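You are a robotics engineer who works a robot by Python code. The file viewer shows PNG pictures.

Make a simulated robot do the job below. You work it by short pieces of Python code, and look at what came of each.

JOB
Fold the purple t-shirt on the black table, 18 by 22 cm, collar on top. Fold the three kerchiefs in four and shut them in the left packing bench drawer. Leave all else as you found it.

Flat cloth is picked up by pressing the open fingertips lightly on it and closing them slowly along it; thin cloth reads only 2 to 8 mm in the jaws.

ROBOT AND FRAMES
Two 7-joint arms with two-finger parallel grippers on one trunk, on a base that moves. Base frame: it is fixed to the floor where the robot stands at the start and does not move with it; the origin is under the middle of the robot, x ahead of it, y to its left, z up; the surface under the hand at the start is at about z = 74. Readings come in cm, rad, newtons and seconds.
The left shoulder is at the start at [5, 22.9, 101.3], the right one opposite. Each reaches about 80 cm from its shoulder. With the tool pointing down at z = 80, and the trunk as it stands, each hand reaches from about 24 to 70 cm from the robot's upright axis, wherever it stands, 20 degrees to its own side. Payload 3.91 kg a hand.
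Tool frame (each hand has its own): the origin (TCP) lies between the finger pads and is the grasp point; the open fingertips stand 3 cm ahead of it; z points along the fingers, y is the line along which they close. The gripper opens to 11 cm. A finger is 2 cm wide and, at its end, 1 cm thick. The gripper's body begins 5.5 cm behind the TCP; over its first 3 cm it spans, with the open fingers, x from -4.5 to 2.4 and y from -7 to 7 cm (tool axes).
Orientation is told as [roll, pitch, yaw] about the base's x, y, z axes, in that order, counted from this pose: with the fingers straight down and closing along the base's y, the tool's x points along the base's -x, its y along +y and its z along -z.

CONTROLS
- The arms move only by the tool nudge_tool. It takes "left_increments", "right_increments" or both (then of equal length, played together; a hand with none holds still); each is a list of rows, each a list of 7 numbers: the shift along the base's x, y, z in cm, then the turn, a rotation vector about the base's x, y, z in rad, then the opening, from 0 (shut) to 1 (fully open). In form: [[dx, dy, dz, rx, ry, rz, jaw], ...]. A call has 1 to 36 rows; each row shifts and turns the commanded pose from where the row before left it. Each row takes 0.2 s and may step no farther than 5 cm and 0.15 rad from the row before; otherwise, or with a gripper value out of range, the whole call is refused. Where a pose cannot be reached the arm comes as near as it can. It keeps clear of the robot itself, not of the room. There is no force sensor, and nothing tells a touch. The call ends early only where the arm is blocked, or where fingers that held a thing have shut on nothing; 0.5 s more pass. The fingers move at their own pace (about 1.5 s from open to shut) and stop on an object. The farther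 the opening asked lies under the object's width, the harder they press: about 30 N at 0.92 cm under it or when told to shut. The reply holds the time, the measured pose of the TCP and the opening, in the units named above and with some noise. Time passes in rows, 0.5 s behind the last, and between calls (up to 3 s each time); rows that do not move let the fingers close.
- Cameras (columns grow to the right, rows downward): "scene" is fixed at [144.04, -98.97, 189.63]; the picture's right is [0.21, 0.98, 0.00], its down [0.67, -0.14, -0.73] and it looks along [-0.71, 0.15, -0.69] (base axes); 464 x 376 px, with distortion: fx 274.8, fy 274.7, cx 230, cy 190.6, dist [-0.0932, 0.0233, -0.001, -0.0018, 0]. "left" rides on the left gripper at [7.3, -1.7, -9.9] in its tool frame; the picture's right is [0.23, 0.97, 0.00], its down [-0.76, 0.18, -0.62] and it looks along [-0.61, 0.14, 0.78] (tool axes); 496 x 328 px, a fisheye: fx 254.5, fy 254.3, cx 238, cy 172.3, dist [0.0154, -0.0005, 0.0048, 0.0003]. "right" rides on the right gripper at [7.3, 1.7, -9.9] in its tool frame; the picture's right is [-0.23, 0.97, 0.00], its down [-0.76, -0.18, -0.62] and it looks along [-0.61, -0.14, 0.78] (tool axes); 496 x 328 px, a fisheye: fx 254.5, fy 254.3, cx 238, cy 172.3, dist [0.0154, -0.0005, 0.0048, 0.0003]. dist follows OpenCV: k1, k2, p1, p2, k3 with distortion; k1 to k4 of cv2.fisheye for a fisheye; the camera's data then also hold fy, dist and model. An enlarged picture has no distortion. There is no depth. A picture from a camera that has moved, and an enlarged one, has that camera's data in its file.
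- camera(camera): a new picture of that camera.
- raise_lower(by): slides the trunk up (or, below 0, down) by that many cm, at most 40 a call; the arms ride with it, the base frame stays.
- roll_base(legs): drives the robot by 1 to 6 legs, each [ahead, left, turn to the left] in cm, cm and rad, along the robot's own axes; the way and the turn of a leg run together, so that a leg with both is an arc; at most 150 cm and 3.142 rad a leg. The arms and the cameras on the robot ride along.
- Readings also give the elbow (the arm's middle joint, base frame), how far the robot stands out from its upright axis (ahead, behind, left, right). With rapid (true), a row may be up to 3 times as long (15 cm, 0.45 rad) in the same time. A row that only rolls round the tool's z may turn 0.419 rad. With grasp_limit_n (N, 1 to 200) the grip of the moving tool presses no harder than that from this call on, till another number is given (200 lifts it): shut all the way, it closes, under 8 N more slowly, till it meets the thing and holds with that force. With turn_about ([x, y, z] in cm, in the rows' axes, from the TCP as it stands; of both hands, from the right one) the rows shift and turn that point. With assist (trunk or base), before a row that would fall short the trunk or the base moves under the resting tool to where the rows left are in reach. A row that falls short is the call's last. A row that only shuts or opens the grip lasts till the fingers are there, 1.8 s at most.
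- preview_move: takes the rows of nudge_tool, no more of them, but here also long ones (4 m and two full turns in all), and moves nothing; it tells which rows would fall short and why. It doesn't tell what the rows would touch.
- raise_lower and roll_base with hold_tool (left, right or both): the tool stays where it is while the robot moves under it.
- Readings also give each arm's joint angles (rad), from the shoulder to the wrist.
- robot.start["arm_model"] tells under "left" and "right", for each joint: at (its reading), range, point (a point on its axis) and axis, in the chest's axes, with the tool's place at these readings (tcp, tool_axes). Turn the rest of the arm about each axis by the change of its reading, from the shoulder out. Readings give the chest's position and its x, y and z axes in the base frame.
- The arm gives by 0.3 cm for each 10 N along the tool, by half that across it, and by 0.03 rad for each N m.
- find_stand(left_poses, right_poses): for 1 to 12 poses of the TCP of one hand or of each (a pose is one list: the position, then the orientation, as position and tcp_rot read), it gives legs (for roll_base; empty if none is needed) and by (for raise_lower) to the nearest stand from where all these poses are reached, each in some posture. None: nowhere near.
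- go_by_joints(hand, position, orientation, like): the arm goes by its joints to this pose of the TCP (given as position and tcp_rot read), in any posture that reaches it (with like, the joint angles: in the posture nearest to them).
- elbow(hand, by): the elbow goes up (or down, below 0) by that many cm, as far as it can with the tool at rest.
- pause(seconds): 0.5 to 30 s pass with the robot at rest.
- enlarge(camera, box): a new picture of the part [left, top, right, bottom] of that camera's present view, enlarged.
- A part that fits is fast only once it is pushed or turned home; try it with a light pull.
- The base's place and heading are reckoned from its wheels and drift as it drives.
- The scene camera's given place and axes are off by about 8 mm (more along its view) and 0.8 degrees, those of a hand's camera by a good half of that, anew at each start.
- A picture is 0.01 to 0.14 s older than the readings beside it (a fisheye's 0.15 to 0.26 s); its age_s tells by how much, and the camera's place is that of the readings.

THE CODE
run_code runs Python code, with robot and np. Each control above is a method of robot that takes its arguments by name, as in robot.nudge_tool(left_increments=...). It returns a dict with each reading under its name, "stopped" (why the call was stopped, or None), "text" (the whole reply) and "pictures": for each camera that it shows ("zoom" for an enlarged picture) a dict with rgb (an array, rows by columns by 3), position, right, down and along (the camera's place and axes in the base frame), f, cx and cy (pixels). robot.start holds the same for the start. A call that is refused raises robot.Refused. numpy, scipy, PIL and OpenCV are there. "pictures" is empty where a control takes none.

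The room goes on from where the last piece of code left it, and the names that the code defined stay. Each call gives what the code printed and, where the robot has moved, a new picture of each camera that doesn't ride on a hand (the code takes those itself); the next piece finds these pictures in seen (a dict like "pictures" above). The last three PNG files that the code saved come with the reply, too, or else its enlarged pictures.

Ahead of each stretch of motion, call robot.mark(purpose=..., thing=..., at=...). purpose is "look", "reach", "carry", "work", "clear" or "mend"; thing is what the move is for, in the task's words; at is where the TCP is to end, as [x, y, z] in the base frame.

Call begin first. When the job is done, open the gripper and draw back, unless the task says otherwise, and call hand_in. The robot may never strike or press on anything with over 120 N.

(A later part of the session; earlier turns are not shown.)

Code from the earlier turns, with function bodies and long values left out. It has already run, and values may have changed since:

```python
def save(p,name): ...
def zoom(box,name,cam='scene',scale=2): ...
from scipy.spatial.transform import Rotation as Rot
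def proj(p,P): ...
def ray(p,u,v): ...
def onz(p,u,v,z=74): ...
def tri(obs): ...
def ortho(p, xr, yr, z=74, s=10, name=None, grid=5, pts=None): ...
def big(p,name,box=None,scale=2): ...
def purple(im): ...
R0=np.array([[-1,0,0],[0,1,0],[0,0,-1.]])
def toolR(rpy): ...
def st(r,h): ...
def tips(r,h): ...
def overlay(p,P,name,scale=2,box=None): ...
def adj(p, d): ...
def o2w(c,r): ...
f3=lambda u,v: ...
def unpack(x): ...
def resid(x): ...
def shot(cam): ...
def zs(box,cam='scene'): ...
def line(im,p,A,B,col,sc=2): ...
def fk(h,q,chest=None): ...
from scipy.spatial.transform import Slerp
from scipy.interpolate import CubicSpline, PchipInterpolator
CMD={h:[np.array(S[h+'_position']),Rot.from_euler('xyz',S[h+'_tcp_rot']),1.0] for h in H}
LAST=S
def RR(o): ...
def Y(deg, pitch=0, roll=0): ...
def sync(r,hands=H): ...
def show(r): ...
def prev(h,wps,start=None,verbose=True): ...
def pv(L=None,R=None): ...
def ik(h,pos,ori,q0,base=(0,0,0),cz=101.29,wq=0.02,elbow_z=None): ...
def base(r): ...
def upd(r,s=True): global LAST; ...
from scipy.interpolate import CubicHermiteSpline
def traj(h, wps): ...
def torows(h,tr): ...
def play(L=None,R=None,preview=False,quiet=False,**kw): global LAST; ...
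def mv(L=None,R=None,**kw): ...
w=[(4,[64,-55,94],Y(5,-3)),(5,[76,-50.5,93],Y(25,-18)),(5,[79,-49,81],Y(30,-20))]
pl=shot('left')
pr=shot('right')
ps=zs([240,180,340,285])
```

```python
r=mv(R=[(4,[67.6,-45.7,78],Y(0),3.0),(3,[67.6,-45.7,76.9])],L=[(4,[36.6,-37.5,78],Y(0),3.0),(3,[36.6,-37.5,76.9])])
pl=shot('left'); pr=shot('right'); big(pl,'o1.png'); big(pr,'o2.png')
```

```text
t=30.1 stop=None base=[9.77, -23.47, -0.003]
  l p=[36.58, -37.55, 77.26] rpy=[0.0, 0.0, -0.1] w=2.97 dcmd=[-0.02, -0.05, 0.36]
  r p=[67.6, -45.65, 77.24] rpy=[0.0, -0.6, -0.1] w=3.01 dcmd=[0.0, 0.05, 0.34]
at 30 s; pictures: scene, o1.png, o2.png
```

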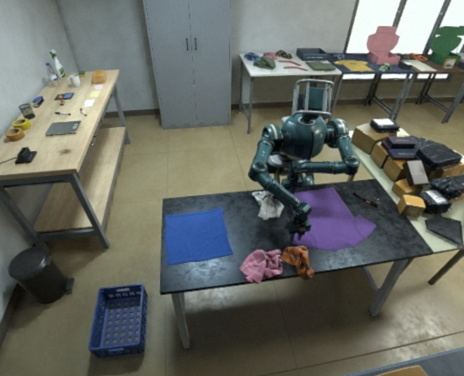

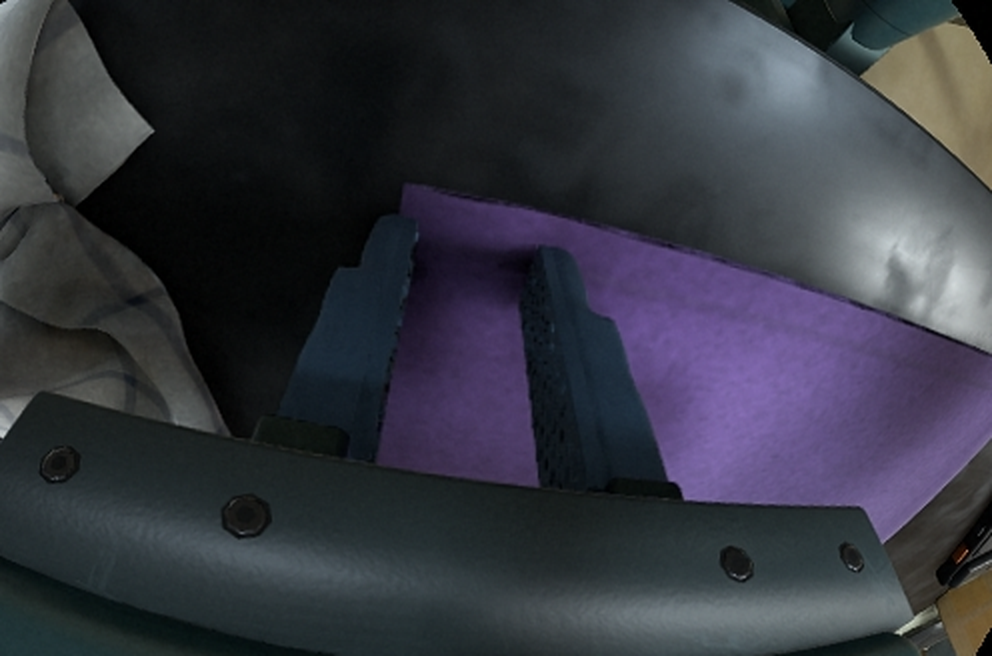

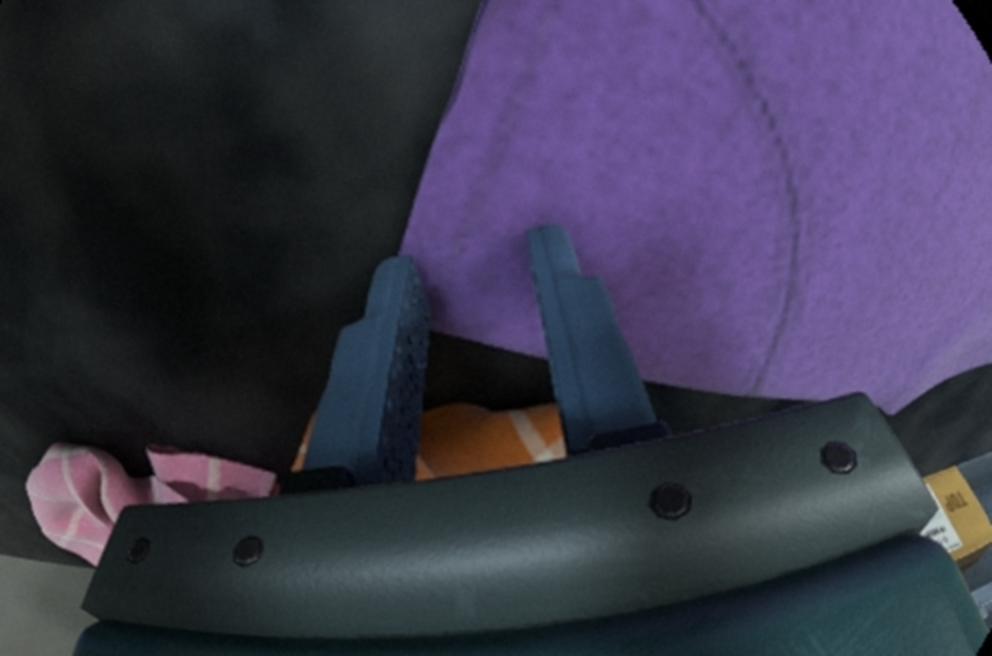

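```python
def pinch_tr(h,shift=(0,0),z=None,step=0.45,tail=2):
    # close slowly; the hand follows by 'shift' (unit vector) so that one finger stays put
    p=CMD[h][0].copy(); o=CMD[h][1]; w0=CMD[h][2]*11; tr=[]
    if z is not None: p[2]=z
    n=max(1,int(round((w0-1.3)/step))); ws=list(np.linspace(w0,1.3,n+1)[1:])+[0]
    for w in ws:
        d=(w0-max(w,0.4))/2; tr.append((p+np.array([shift[0]*d,shift[1]*d,0]),o,w/11))
    return tr+[tr[-1]]*tail
robot.mark(purpose='work',thing='purple t-shirt, pinch the right side',at=[67.6,-44.4,77.05])
play(L=pinch_tr('left',(0,1),77.05),R=pinch_tr('right',(0,1),77.05))
pl=shot('left'); pr=shot('right'); big(pl,'o1.png'); big(pr,'o2.png')
```

```text
t=31.7 stop=None base=[9.77, -23.46, -0.003]
  l p=[36.58, -36.33, 77.3] rpy=[0.0, -0.2, -0.2] w=0.39 dcmd=[-0.02, -0.13, 0.25]
  r p=[67.59, -44.35, 77.25] rpy=[-0.4, -0.6, -0.2] w=0.16 dcmd=[-0.01, 0.05, 0.2]
at 32 s; pictures: scene, o1.png, o2.png
```

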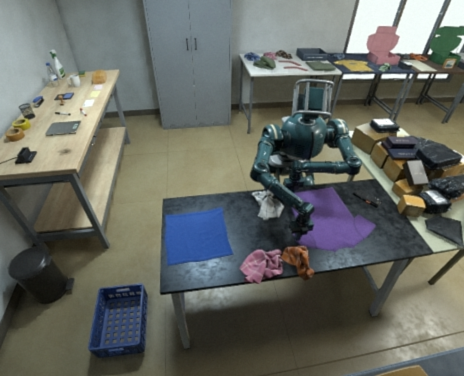

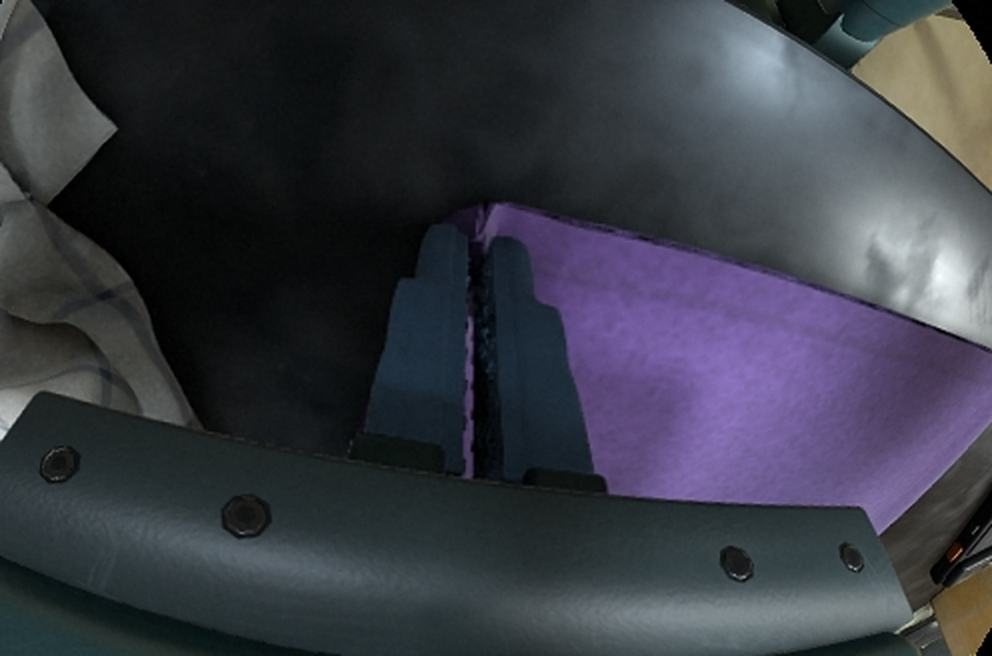

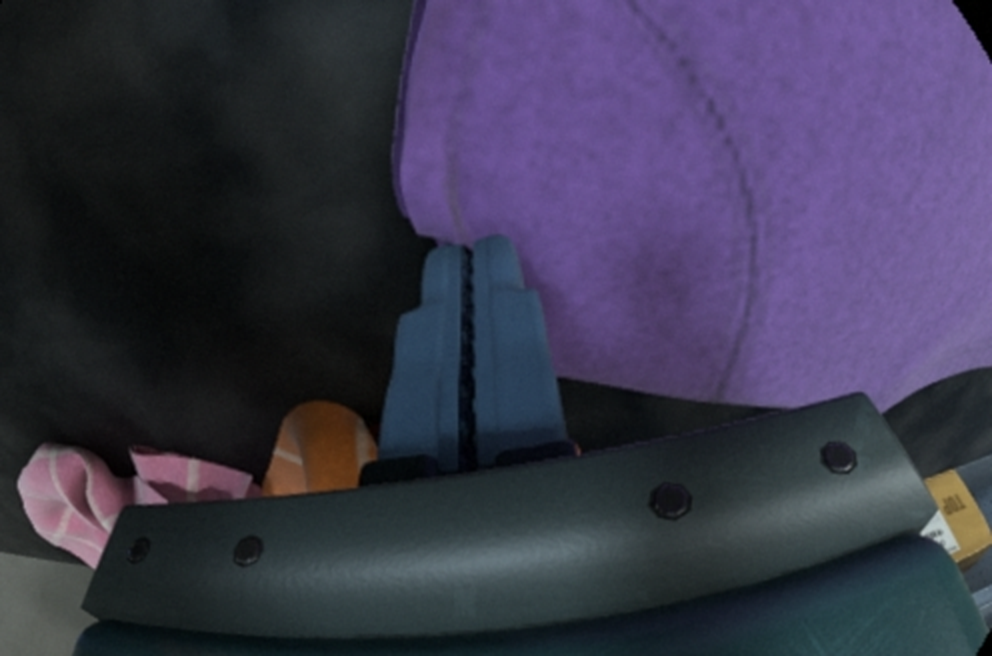

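```python
def arc(h,p0,p1,a0,a1,n,hf=0.9,o0=None,o1=None,ease=(True,True),hadd=0):
    p0=np.array(p0,float); p1=np.array(p1,float); rad=np.linalg.norm((p1-p0)[:2])/2
    o0=o0 or CMD[h][1]; o1=o1 or o0; sl=Slerp([0,1],Rot.concatenate([o0,o1])); tr=[]
    sp=CubicHermiteSpline([0,1],[a0,a1],[(a1-a0)*(0.45 if ease[0] else 1.1),(a1-a0)*(0.45 if ease[1] else 1.1)])
    for i in range(1,n+1):
        a=np.radians(float(sp(i/n))); s=(1-np.cos(a))/2
        p=p0+(p1-p0)*s; p[2]+=(hf*rad+hadd)*np.sin(a); tr.append((p,sl(np.clip(s,0,1)),CMD[h][2]))
    return tr
yf=-31.7
R0p=CMD['right'][0].copy(); R0p[2]=77.25; L0p=CMD['left'][0].copy(); L0p[2]=77.25
R1p=np.array([67.6,2*yf-R0p[1],78.2]); L1p=np.array([36.6,2*yf-L0p[1],78.2])
robot.mark(purpose='work',thing='purple t-shirt, fold the right side in',at=R1p.tolist())
play(L=arc('left',L0p,L1p,0,75,7,hf=0.9),R=arc('right',R0p,R1p,0,75,7,hf=0.9))
pl=shot('left'); pr=shot('right'); big(pl,'o1.png'); big(pr,'o2.png'); ps=zs([265,170,385,270]); big(ps,'o3.png')
```

```text
t=33.8 stop=None base=[9.77, -23.47, -0.003]
  l p=[36.56, -32.88, 81.54] rpy=[0.0, -0.2, -0.1] w=0.39 dcmd=[-0.04, -0.02, 0.03]
  r p=[67.65, -34.88, 88.72] rpy=[-0.3, 0.0, -0.3] w=0.12 dcmd=[0.05, 0.11, 0.08]
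at 34 s; pictures: scene, o1.png, o2.png, o3.png
```

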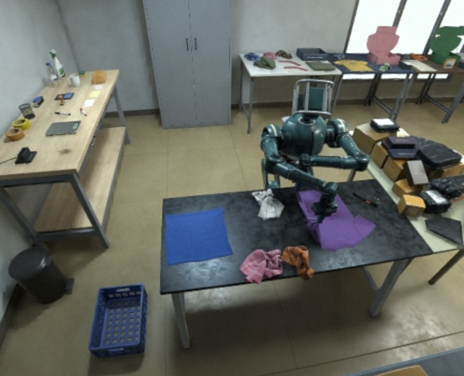

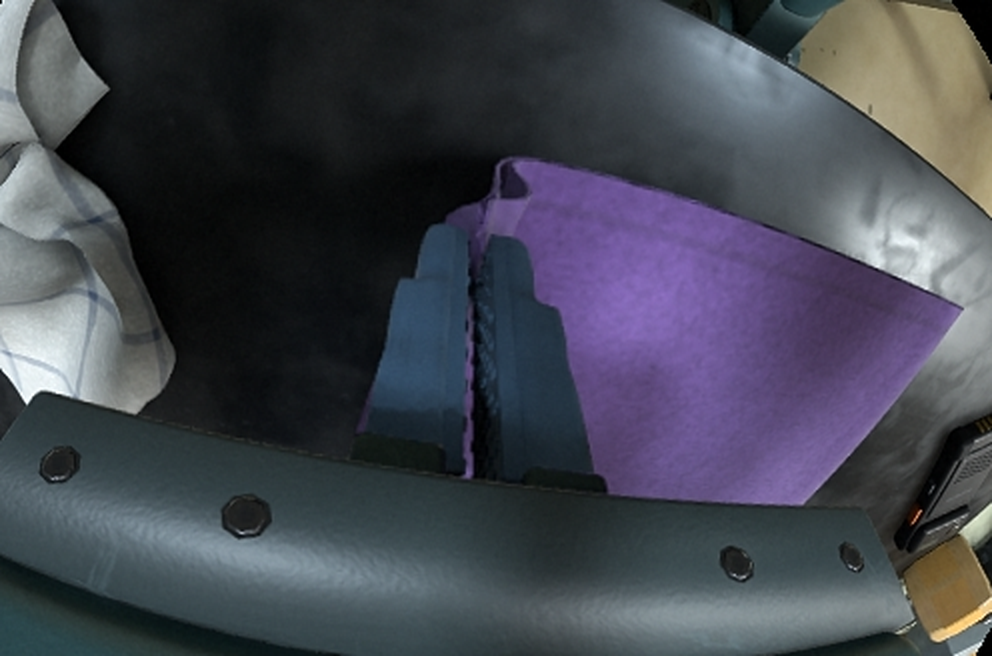

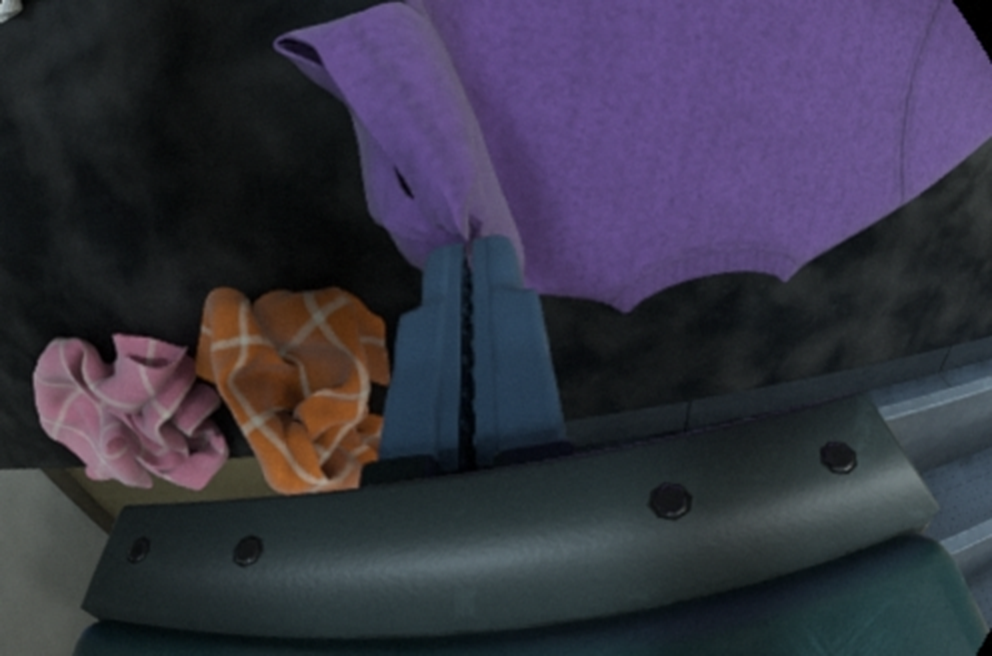

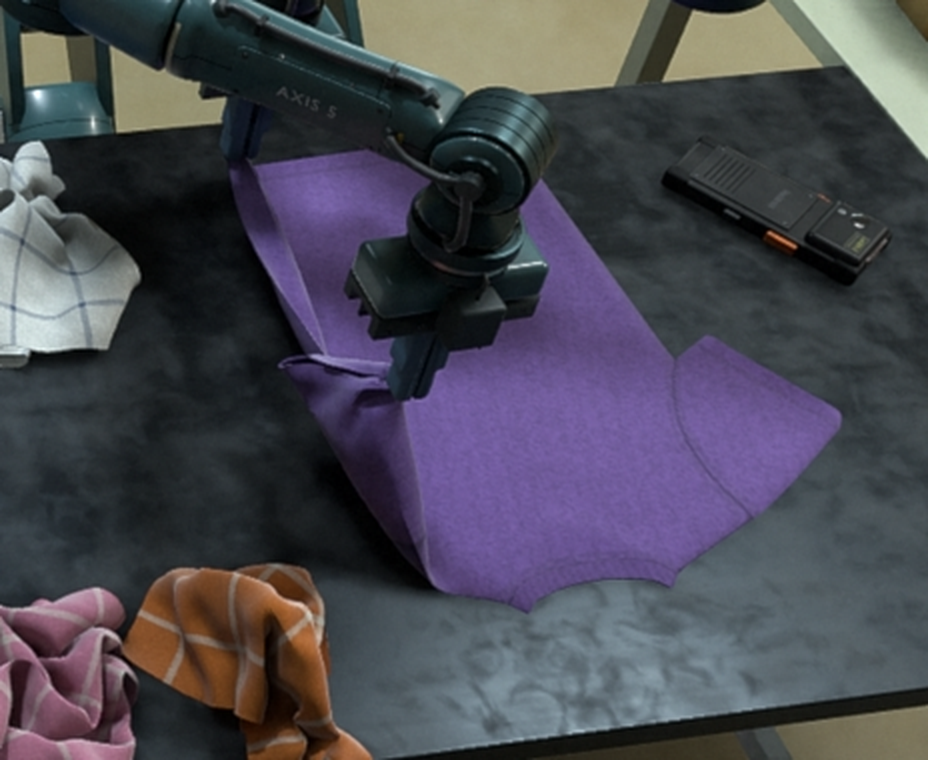

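```python
L1p=np.array([36.6,-26.8,78.3]); R1p=np.array([67.6,-19.0,78.3])
trL=arc('left',L0p,L1p,75,180,10,hf=0.9); trR=arc('right',R0p,R1p,75,180,10,hf=0.9)
trR=[(p,Y(-22*min(1,(i+1)/7),-8*(i+1)/10),j) for i,(p,o,j) in enumerate(trR)]
play(L=trL,R=trR,preview=True)
play(L=trL,R=trR)
pl=shot('left'); pr=shot('right'); big(pl,'o1.png'); big(pr,'o2.png'); ps=zs([265,170,385,270]); big(ps,'o3.png')
```

```text
preview: every row is in reach
left 10 rows; max step 1.01 cm 0.000 rad
right 10 rows; max step 2.81 cm 0.057 rad
t=36.8 stop=None base=[9.77, -23.47, -0.003]
  l p=[36.6, -26.87, 78.28] rpy=[0.0, -0.2, -0.2] w=0.39 dcmd=[0.0, -0.07, -0.02]
  r p=[67.58, -18.88, 78.33] rpy=[2.8, -7.9, -22.4] w=0.12 dcmd=[-0.02, 0.12, 0.03]
at 38 s; pictures: scene, o1.png, o2.png, o3.png
```

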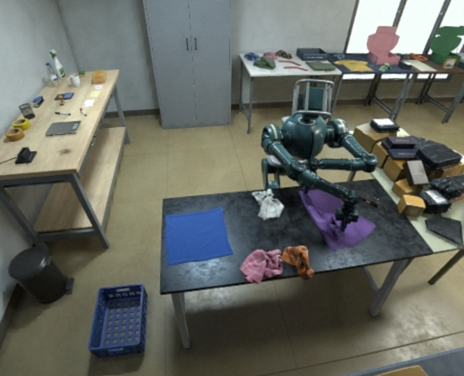

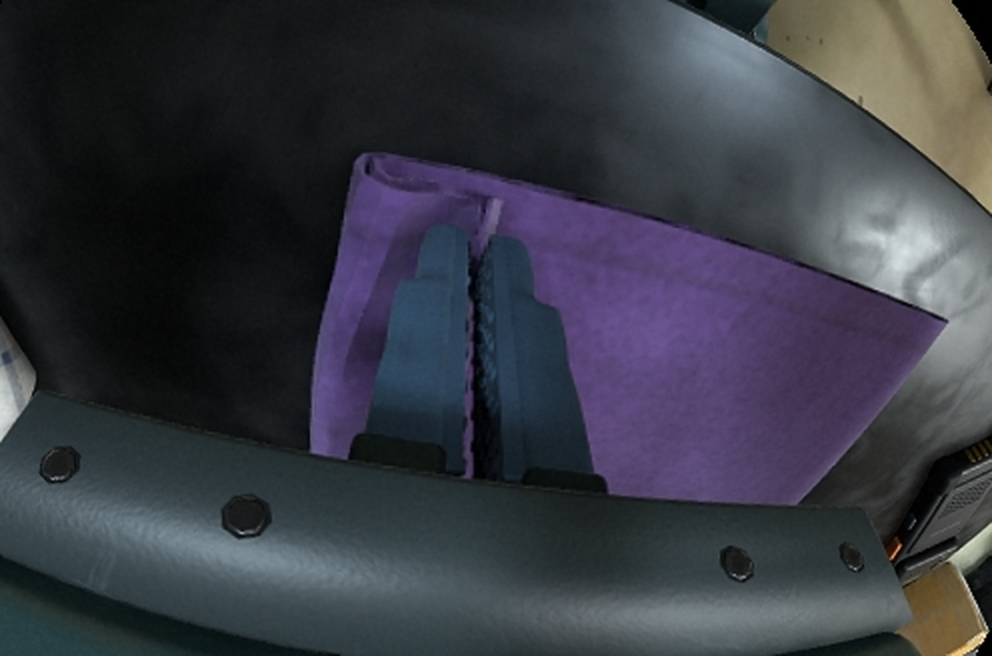

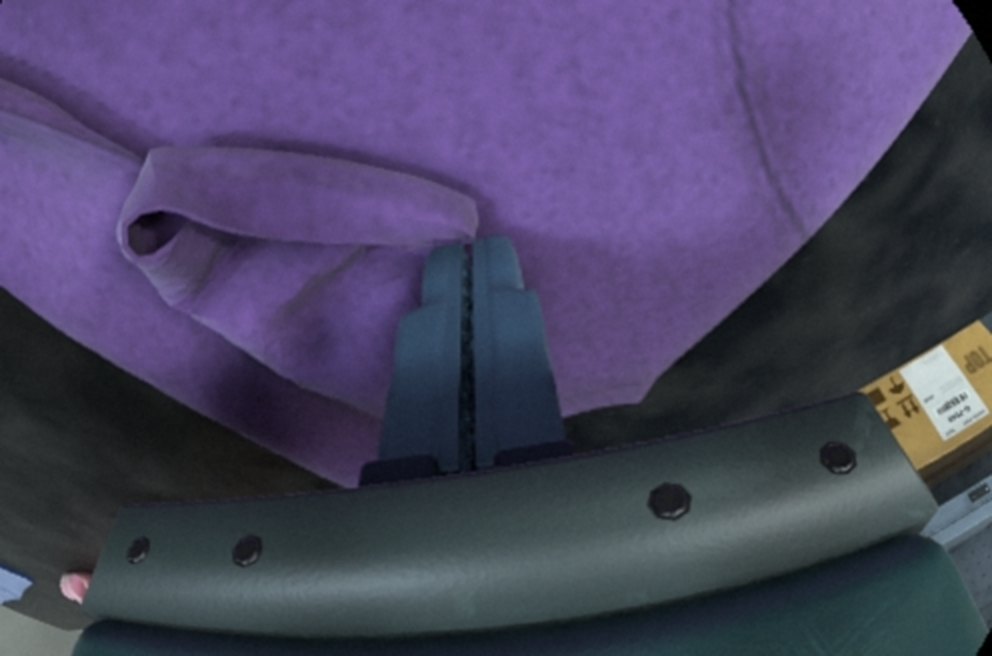

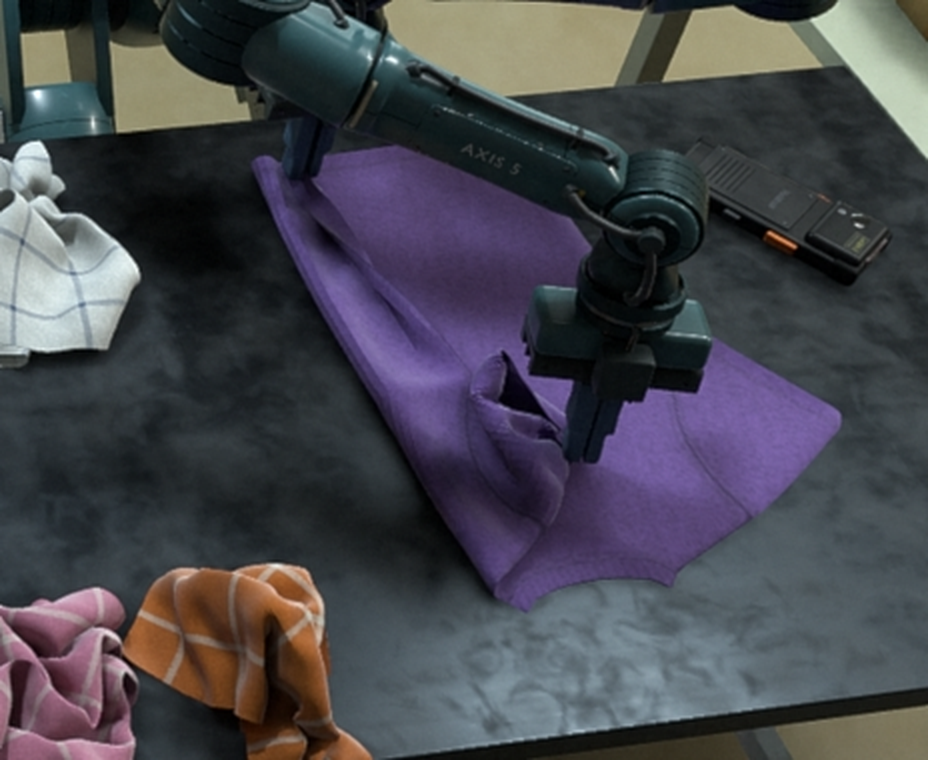

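```python
ortho(ps,(28,85),(-45,8),z=74.6,s=14,name='o1.png')
ortho(pl,(28,52),(-42,-2),z=74.5,s=20,name='o2.png',grid=2)
ortho(pr,(50,85),(-42,-2),z=74.5,s=20,name='o3.png',grid=2)
```

```text
at 38 s; pictures: o1.png, o2.png, o3.png
```

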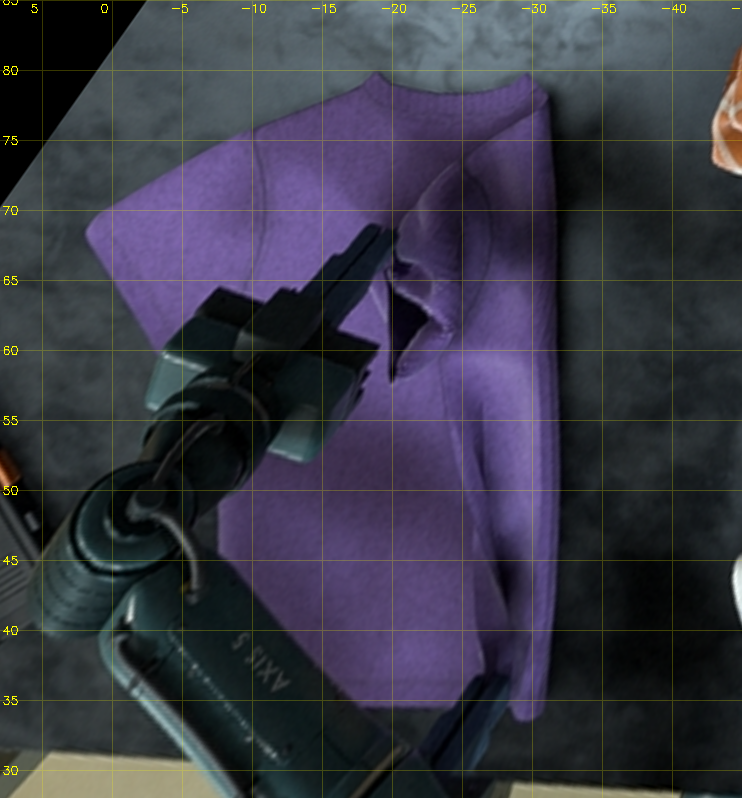

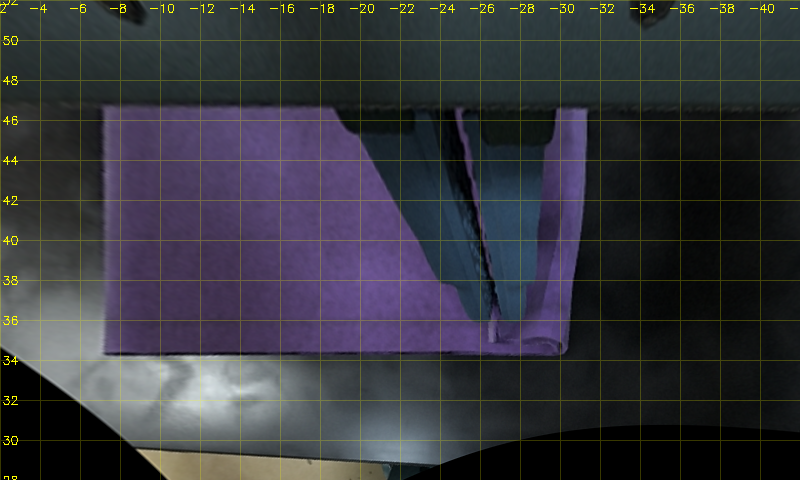

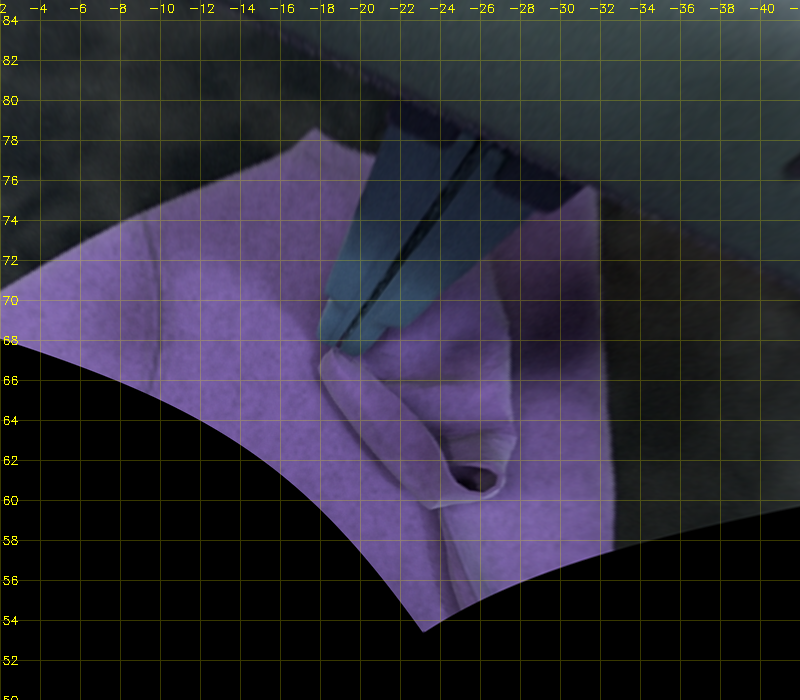

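```python
mv(L=[(5,[36.4,-29.3,78.4])],R=[(5,[67.6,-20.8,78.5])])
robot.mark(purpose='clear',thing='purple t-shirt',at=[67,-15,87])
mv(L=[(4,[36.4,-26.8,78.2],None,5),(5,[36.4,-23.5,87],None,5)],R=[(4,[68.3,-18.6,78.4],None,5),(5,[67,-14,88],Y(-8,-8),5)])
pl=shot('left'); pr=shot('right'); ps=zs([265,170,385,270]); big(ps,'o3.png')
ortho(pl,(28,60),(-42,-2),z=74.5,s=20,name='o1.png',grid=2)
ortho(pr,(50,85),(-42,6),z=74.5,s=20,name='o2.png',grid=2)
```

```text
t=39.5 stop=None base=[9.77, -23.46, -0.003]
  l p=[36.41, -29.38, 78.4] rpy=[0.0, -0.2, -0.2] w=0.39 dcmd=[0.01, -0.08, 0.0]
  r p=[67.55, -20.71, 78.53] rpy=[2.8, -7.8, -22.4] w=0.12 dcmd=[-0.05, 0.09, 0.03]
t=41.9 stop=None base=[9.77, -23.47, -0.003]
  l p=[36.37, -23.54, 87.02] rpy=[-0.1, -0.3, -0.2] w=4.97 dcmd=[-0.03, -0.04, 0.02]
  r p=[67.04, -13.91, 88.13] rpy=[0.8, -8.1, -8.2] w=5.04 dcmd=[0.04, 0.09, 0.13]
at 42 s; pictures: scene, o3.png, o1.png, o2.png
```

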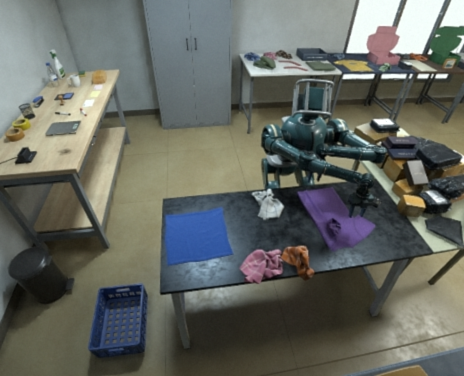

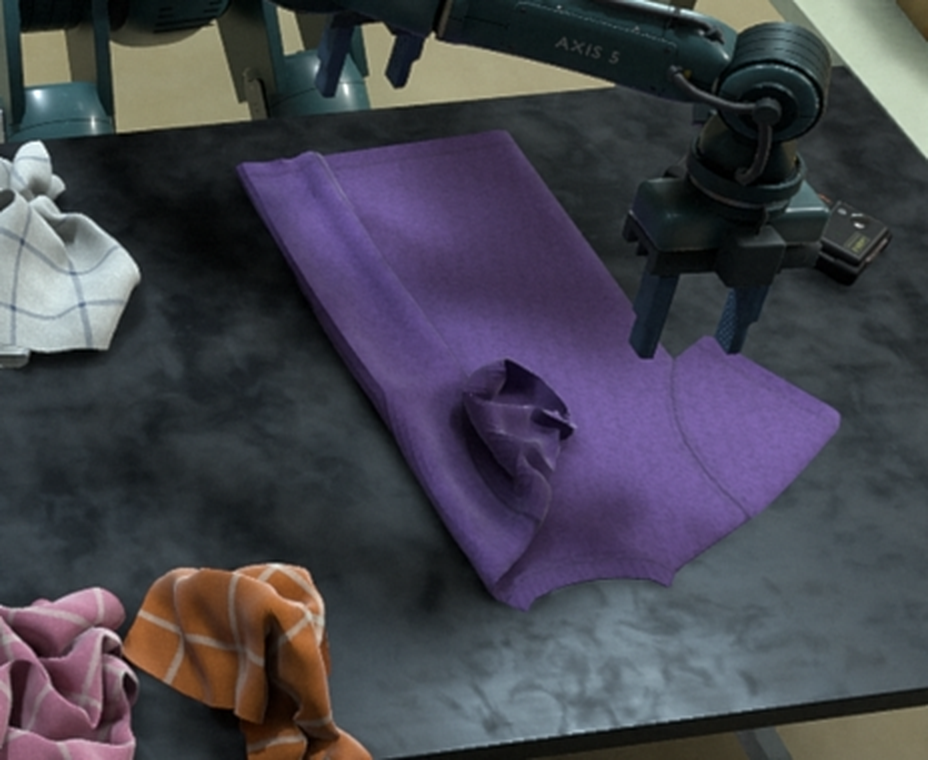

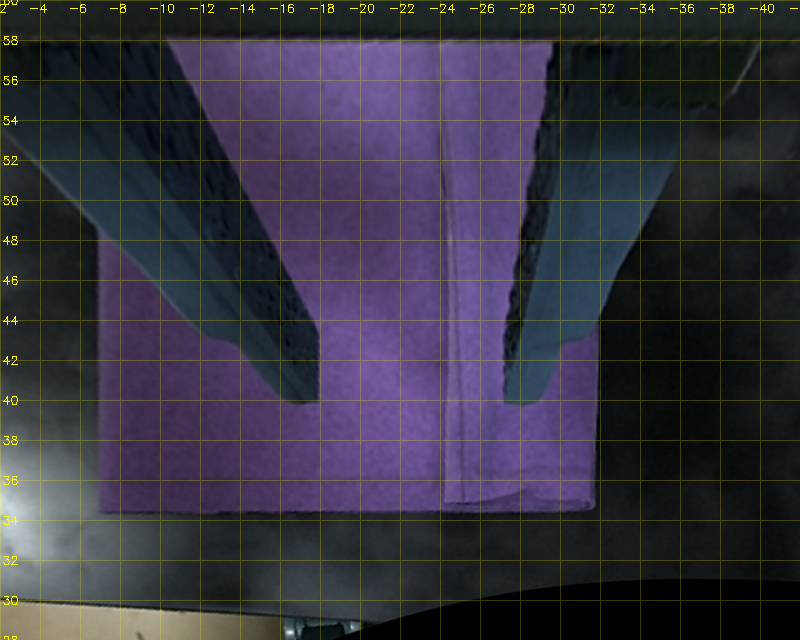

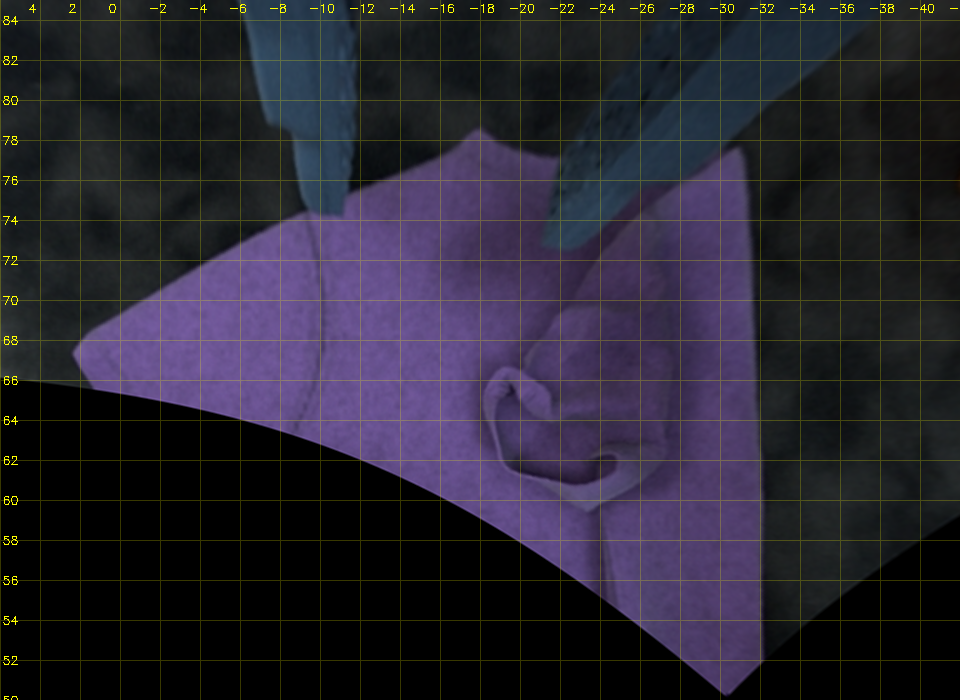

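```python
ps=zs([305,205,365,255]); big(ps,'o1.png'); big(pr,'o2.png'); big(pl,'o3.png')
```

```text
at 42 s; pictures: o1.png, o2.png, o3.png
```

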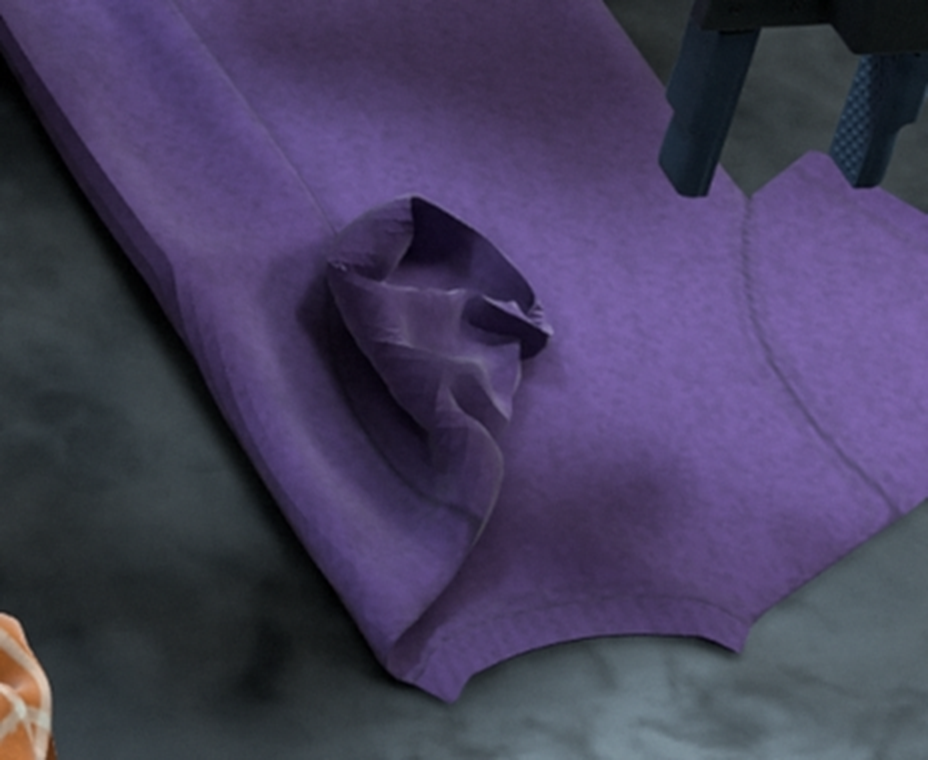

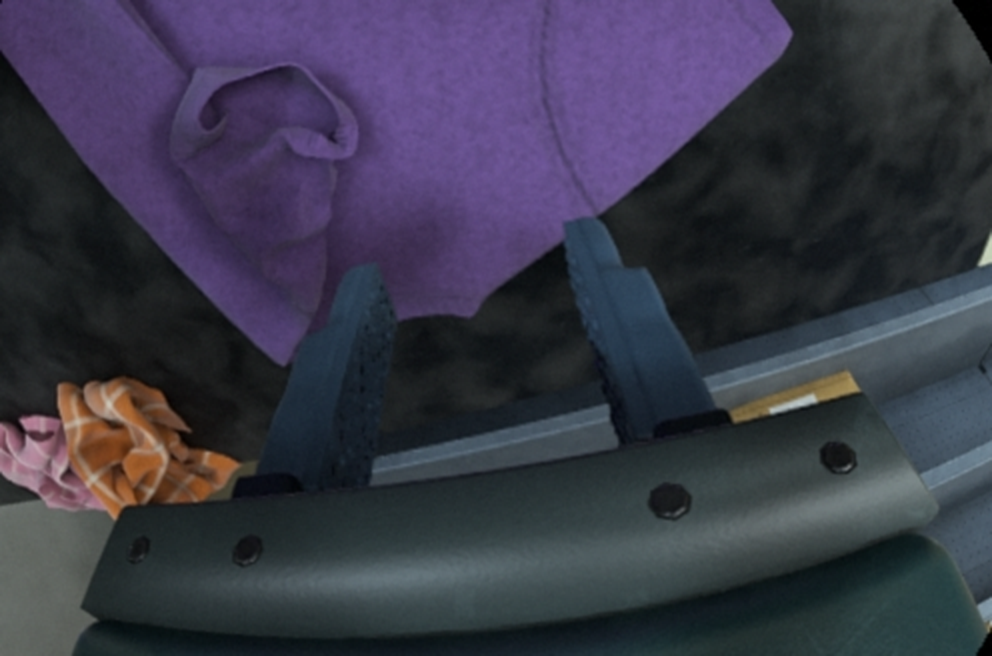

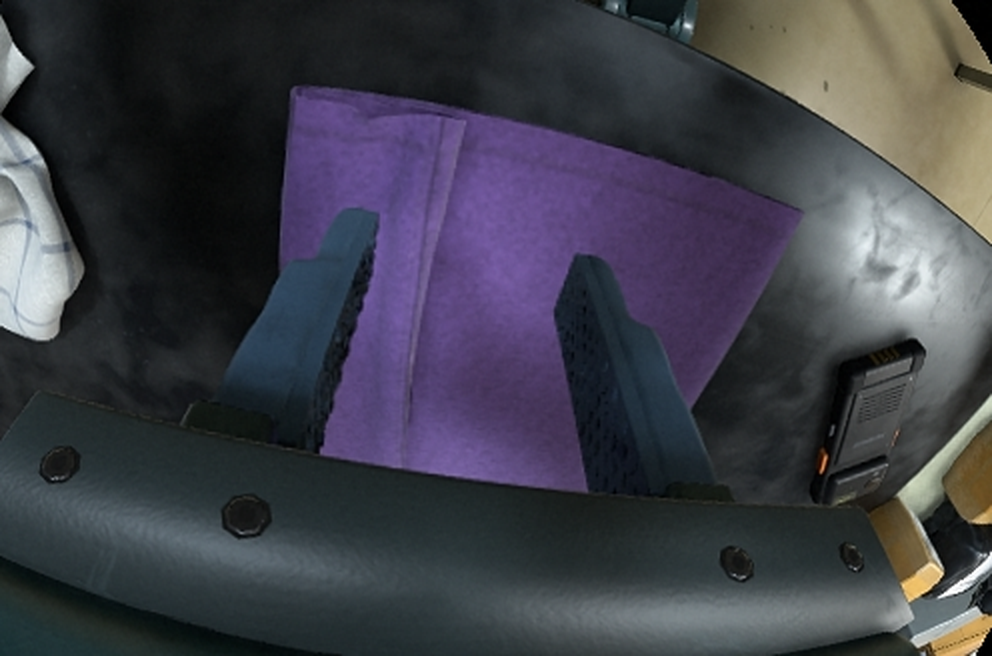

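```python
print(tri([(ps,165,132),(pr,89,80)]), tri([(ps,275,166),(pr,176,76)]))
robot.mark(purpose='work',thing='purple t-shirt, smooth the right sleeve down',at=[62.3,-15,78.1])
w=[(5,[66,-25,87],Y(40,0,-4),3.2),(5,[64.8,-30.8,83],Y(88,0,-10),3.0),(3,[64.4,-29.8,79.2],Y(90,0,-10)),(4,[63.7,-24.5,78.4]),(6,[62.3,-15,78.0]),(4,[61,-14,87],Y(80,0,0))]
mv(R=w,preview=True)
print((Y(90,0,-10).as_matrix()@R0)[:,2])
```

```text
(array([ 62.373, -25.814,  76.305]), [0.07160573632140826, 0.071605736321402]) (array([ 66.269, -18.763,  75.36 ]), [0.027377307849322744, 0.027377307849327903])
preview: every row is in reach
right 27 rows; max step 3.06 cm 0.171 rad
[-0.    -0.174 -0.985]
at 42 s; pictures: scene
```

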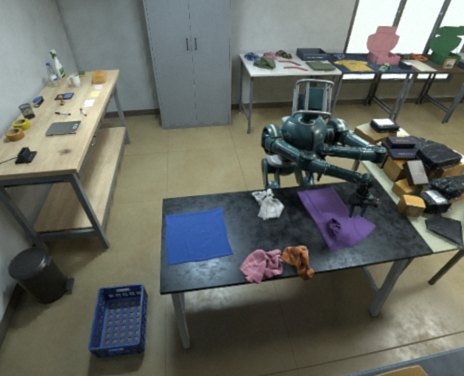

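```python
w=[(6,[66,-25,87],Y(40,0,-4),3.2),(6,[64.8,-30.5,83],Y(88,0,-10),3.0),(3,[64.4,-29.0,78.8],Y(90,0,-10)),(4,[63.7,-24.5,78.3]),(6,[62.3,-15,78.0]),(4,[58,-15,87],Y(75,0,0))]
mv(R=w)
pr=shot('right'); ps=zs([295,185,385,260]); big(ps,'o1.png'); big(pr,'o2.png')
```

```text
t=48.3 stop=None base=[9.77, -23.46, -0.003]
  l p=[36.39, -23.55, 86.98] rpy=[0.0, -0.2, -0.2] w=4.97 dcmd=[-0.01, -0.05, -0.02]
  r p=[57.96, -14.96, 87.15] rpy=[-0.3, -0.3, 74.9] w=2.94 dcmd=[-0.04, 0.04, 0.15]
at 48 s; pictures: scene, o1.png, o2.png
```

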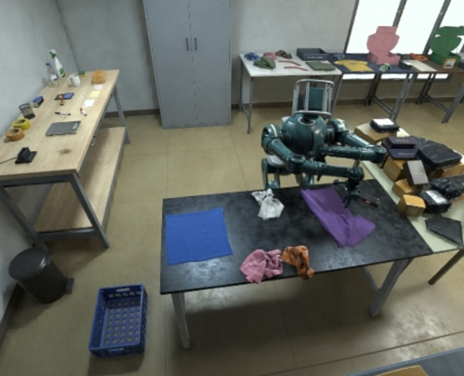

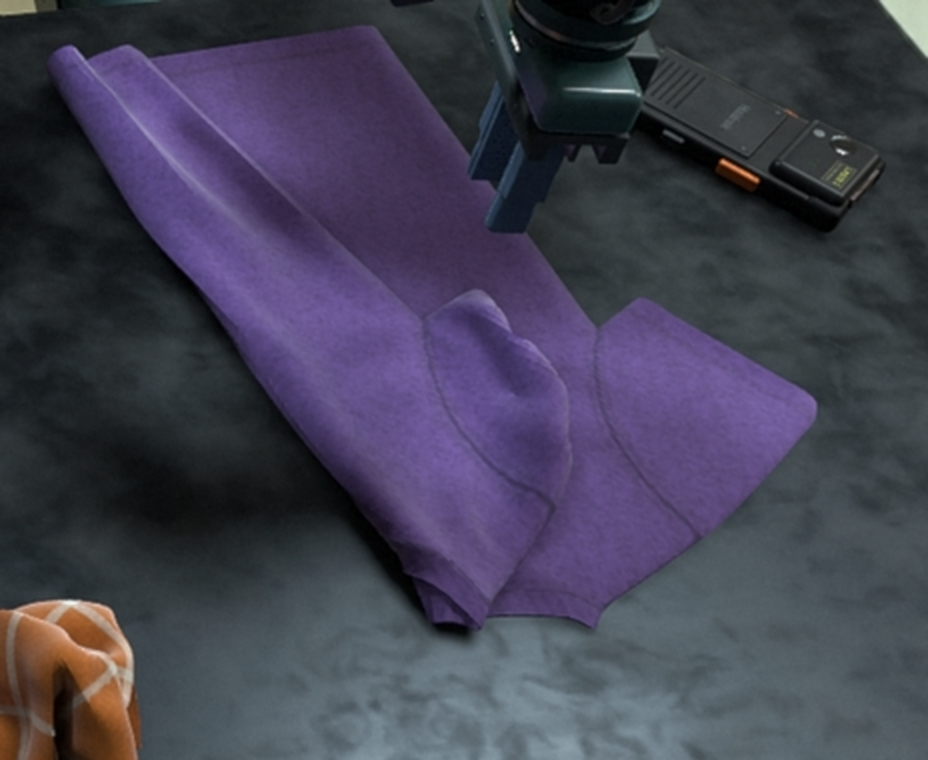

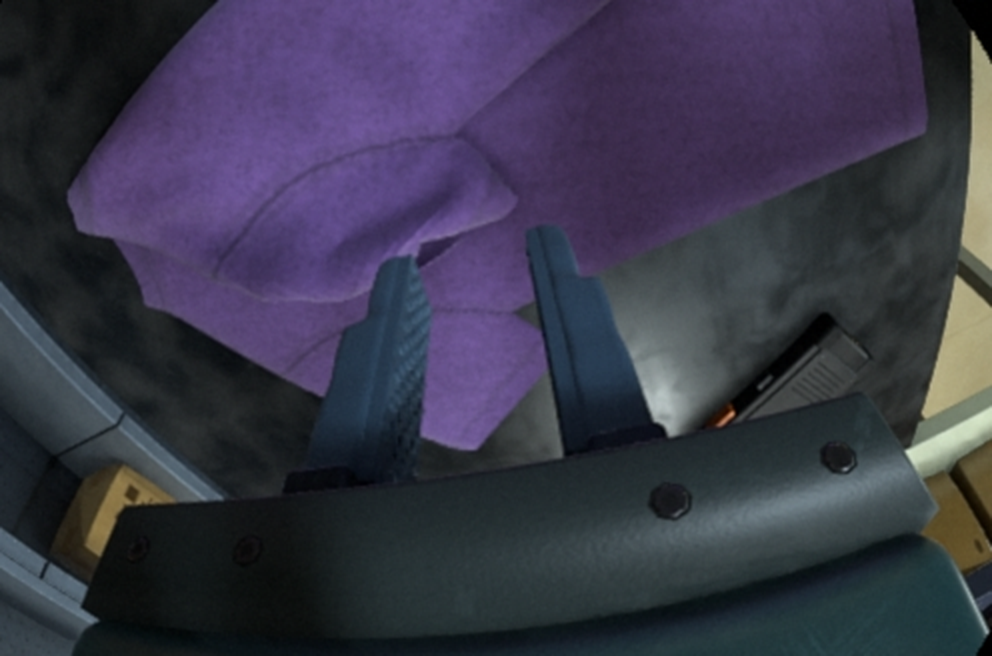

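```python
ortho(ps,(28,85),(-45,8),z=74.6,s=14,name='o1.png')
ortho(pr,(28,85),(-45,8),z=74.6,s=14,name='o2.png')
pl=shot('left'); ortho(pl,(28,60),(-42,-2),z=74.5,s=20,name='o3.png',grid=2)
```

```text
at 48 s; pictures: o1.png, o2.png, o3.png
```

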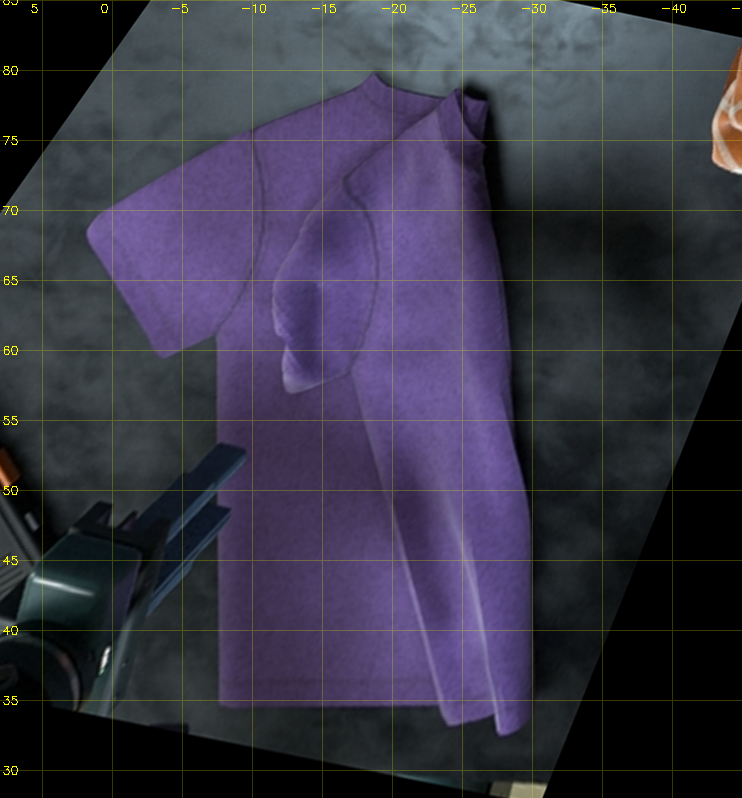

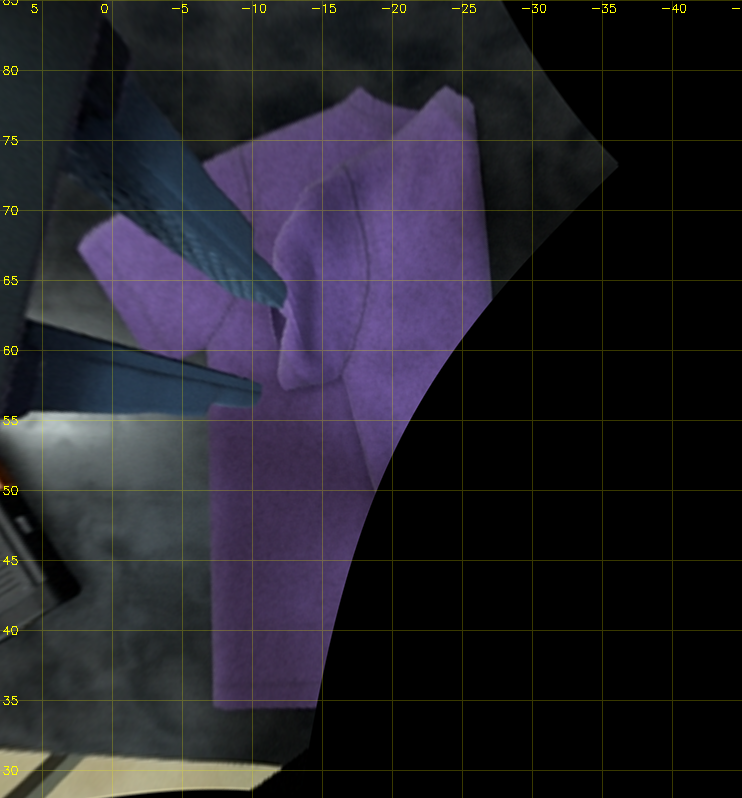

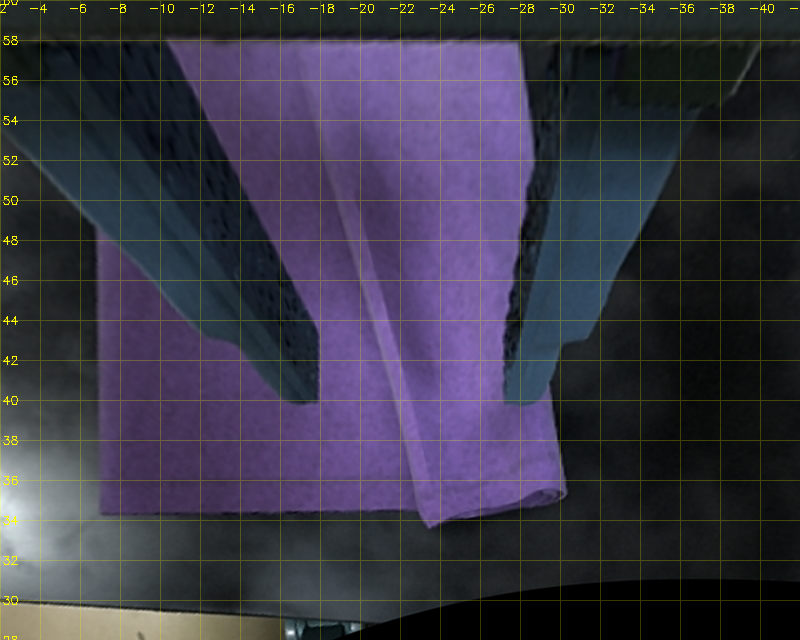

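```python
robot.mark(purpose='mend',thing='purple t-shirt, slide the right flap back',at=[66.3,-29.5,77.75])
mv(R=[(5,[64.5,-19.3,82],Y(92),9.5),(4,[64.8,-19.5,77.75])],L=[(5,[37.3,-26,81],Y(0),1.5),(4,[37.3,-26,77.75])])
mv(R=[(8,[65.6,-25,77.75],Y(88))],L=[(8,[37.7,-27.6,77.75])])
pl=shot('left'); pr=shot('right'); ps=zs([275,175,385,265]); big(ps,'o1.png'); big(pr,'o2.png'); big(pl,'o3.png')
```

```text
t=50.4 stop=None base=[9.77, -23.47, -0.003]
  l p=[37.28, -26.08, 77.79] rpy=[0.2, -0.1, -0.2] w=1.54 dcmd=[-0.02, -0.08, 0.04]
  r p=[64.76, -19.41, 77.83] rpy=[0.0, -0.3, 91.6] w=9.48 dcmd=[-0.04, 0.09, 0.08]
t=52.4 stop=None base=[9.77, -23.47, -0.003]
  l p=[37.67, -27.66, 77.79] rpy=[0.2, -0.2, -0.2] w=1.54 dcmd=[-0.03, -0.06, 0.04]
  r p=[65.61, -24.89, 77.83] rpy=[-0.2, -0.4, 87.8] w=9.48 dcmd=[0.01, 0.11, 0.08]
at 52 s; pictures: scene, o1.png, o2.png, o3.png
```

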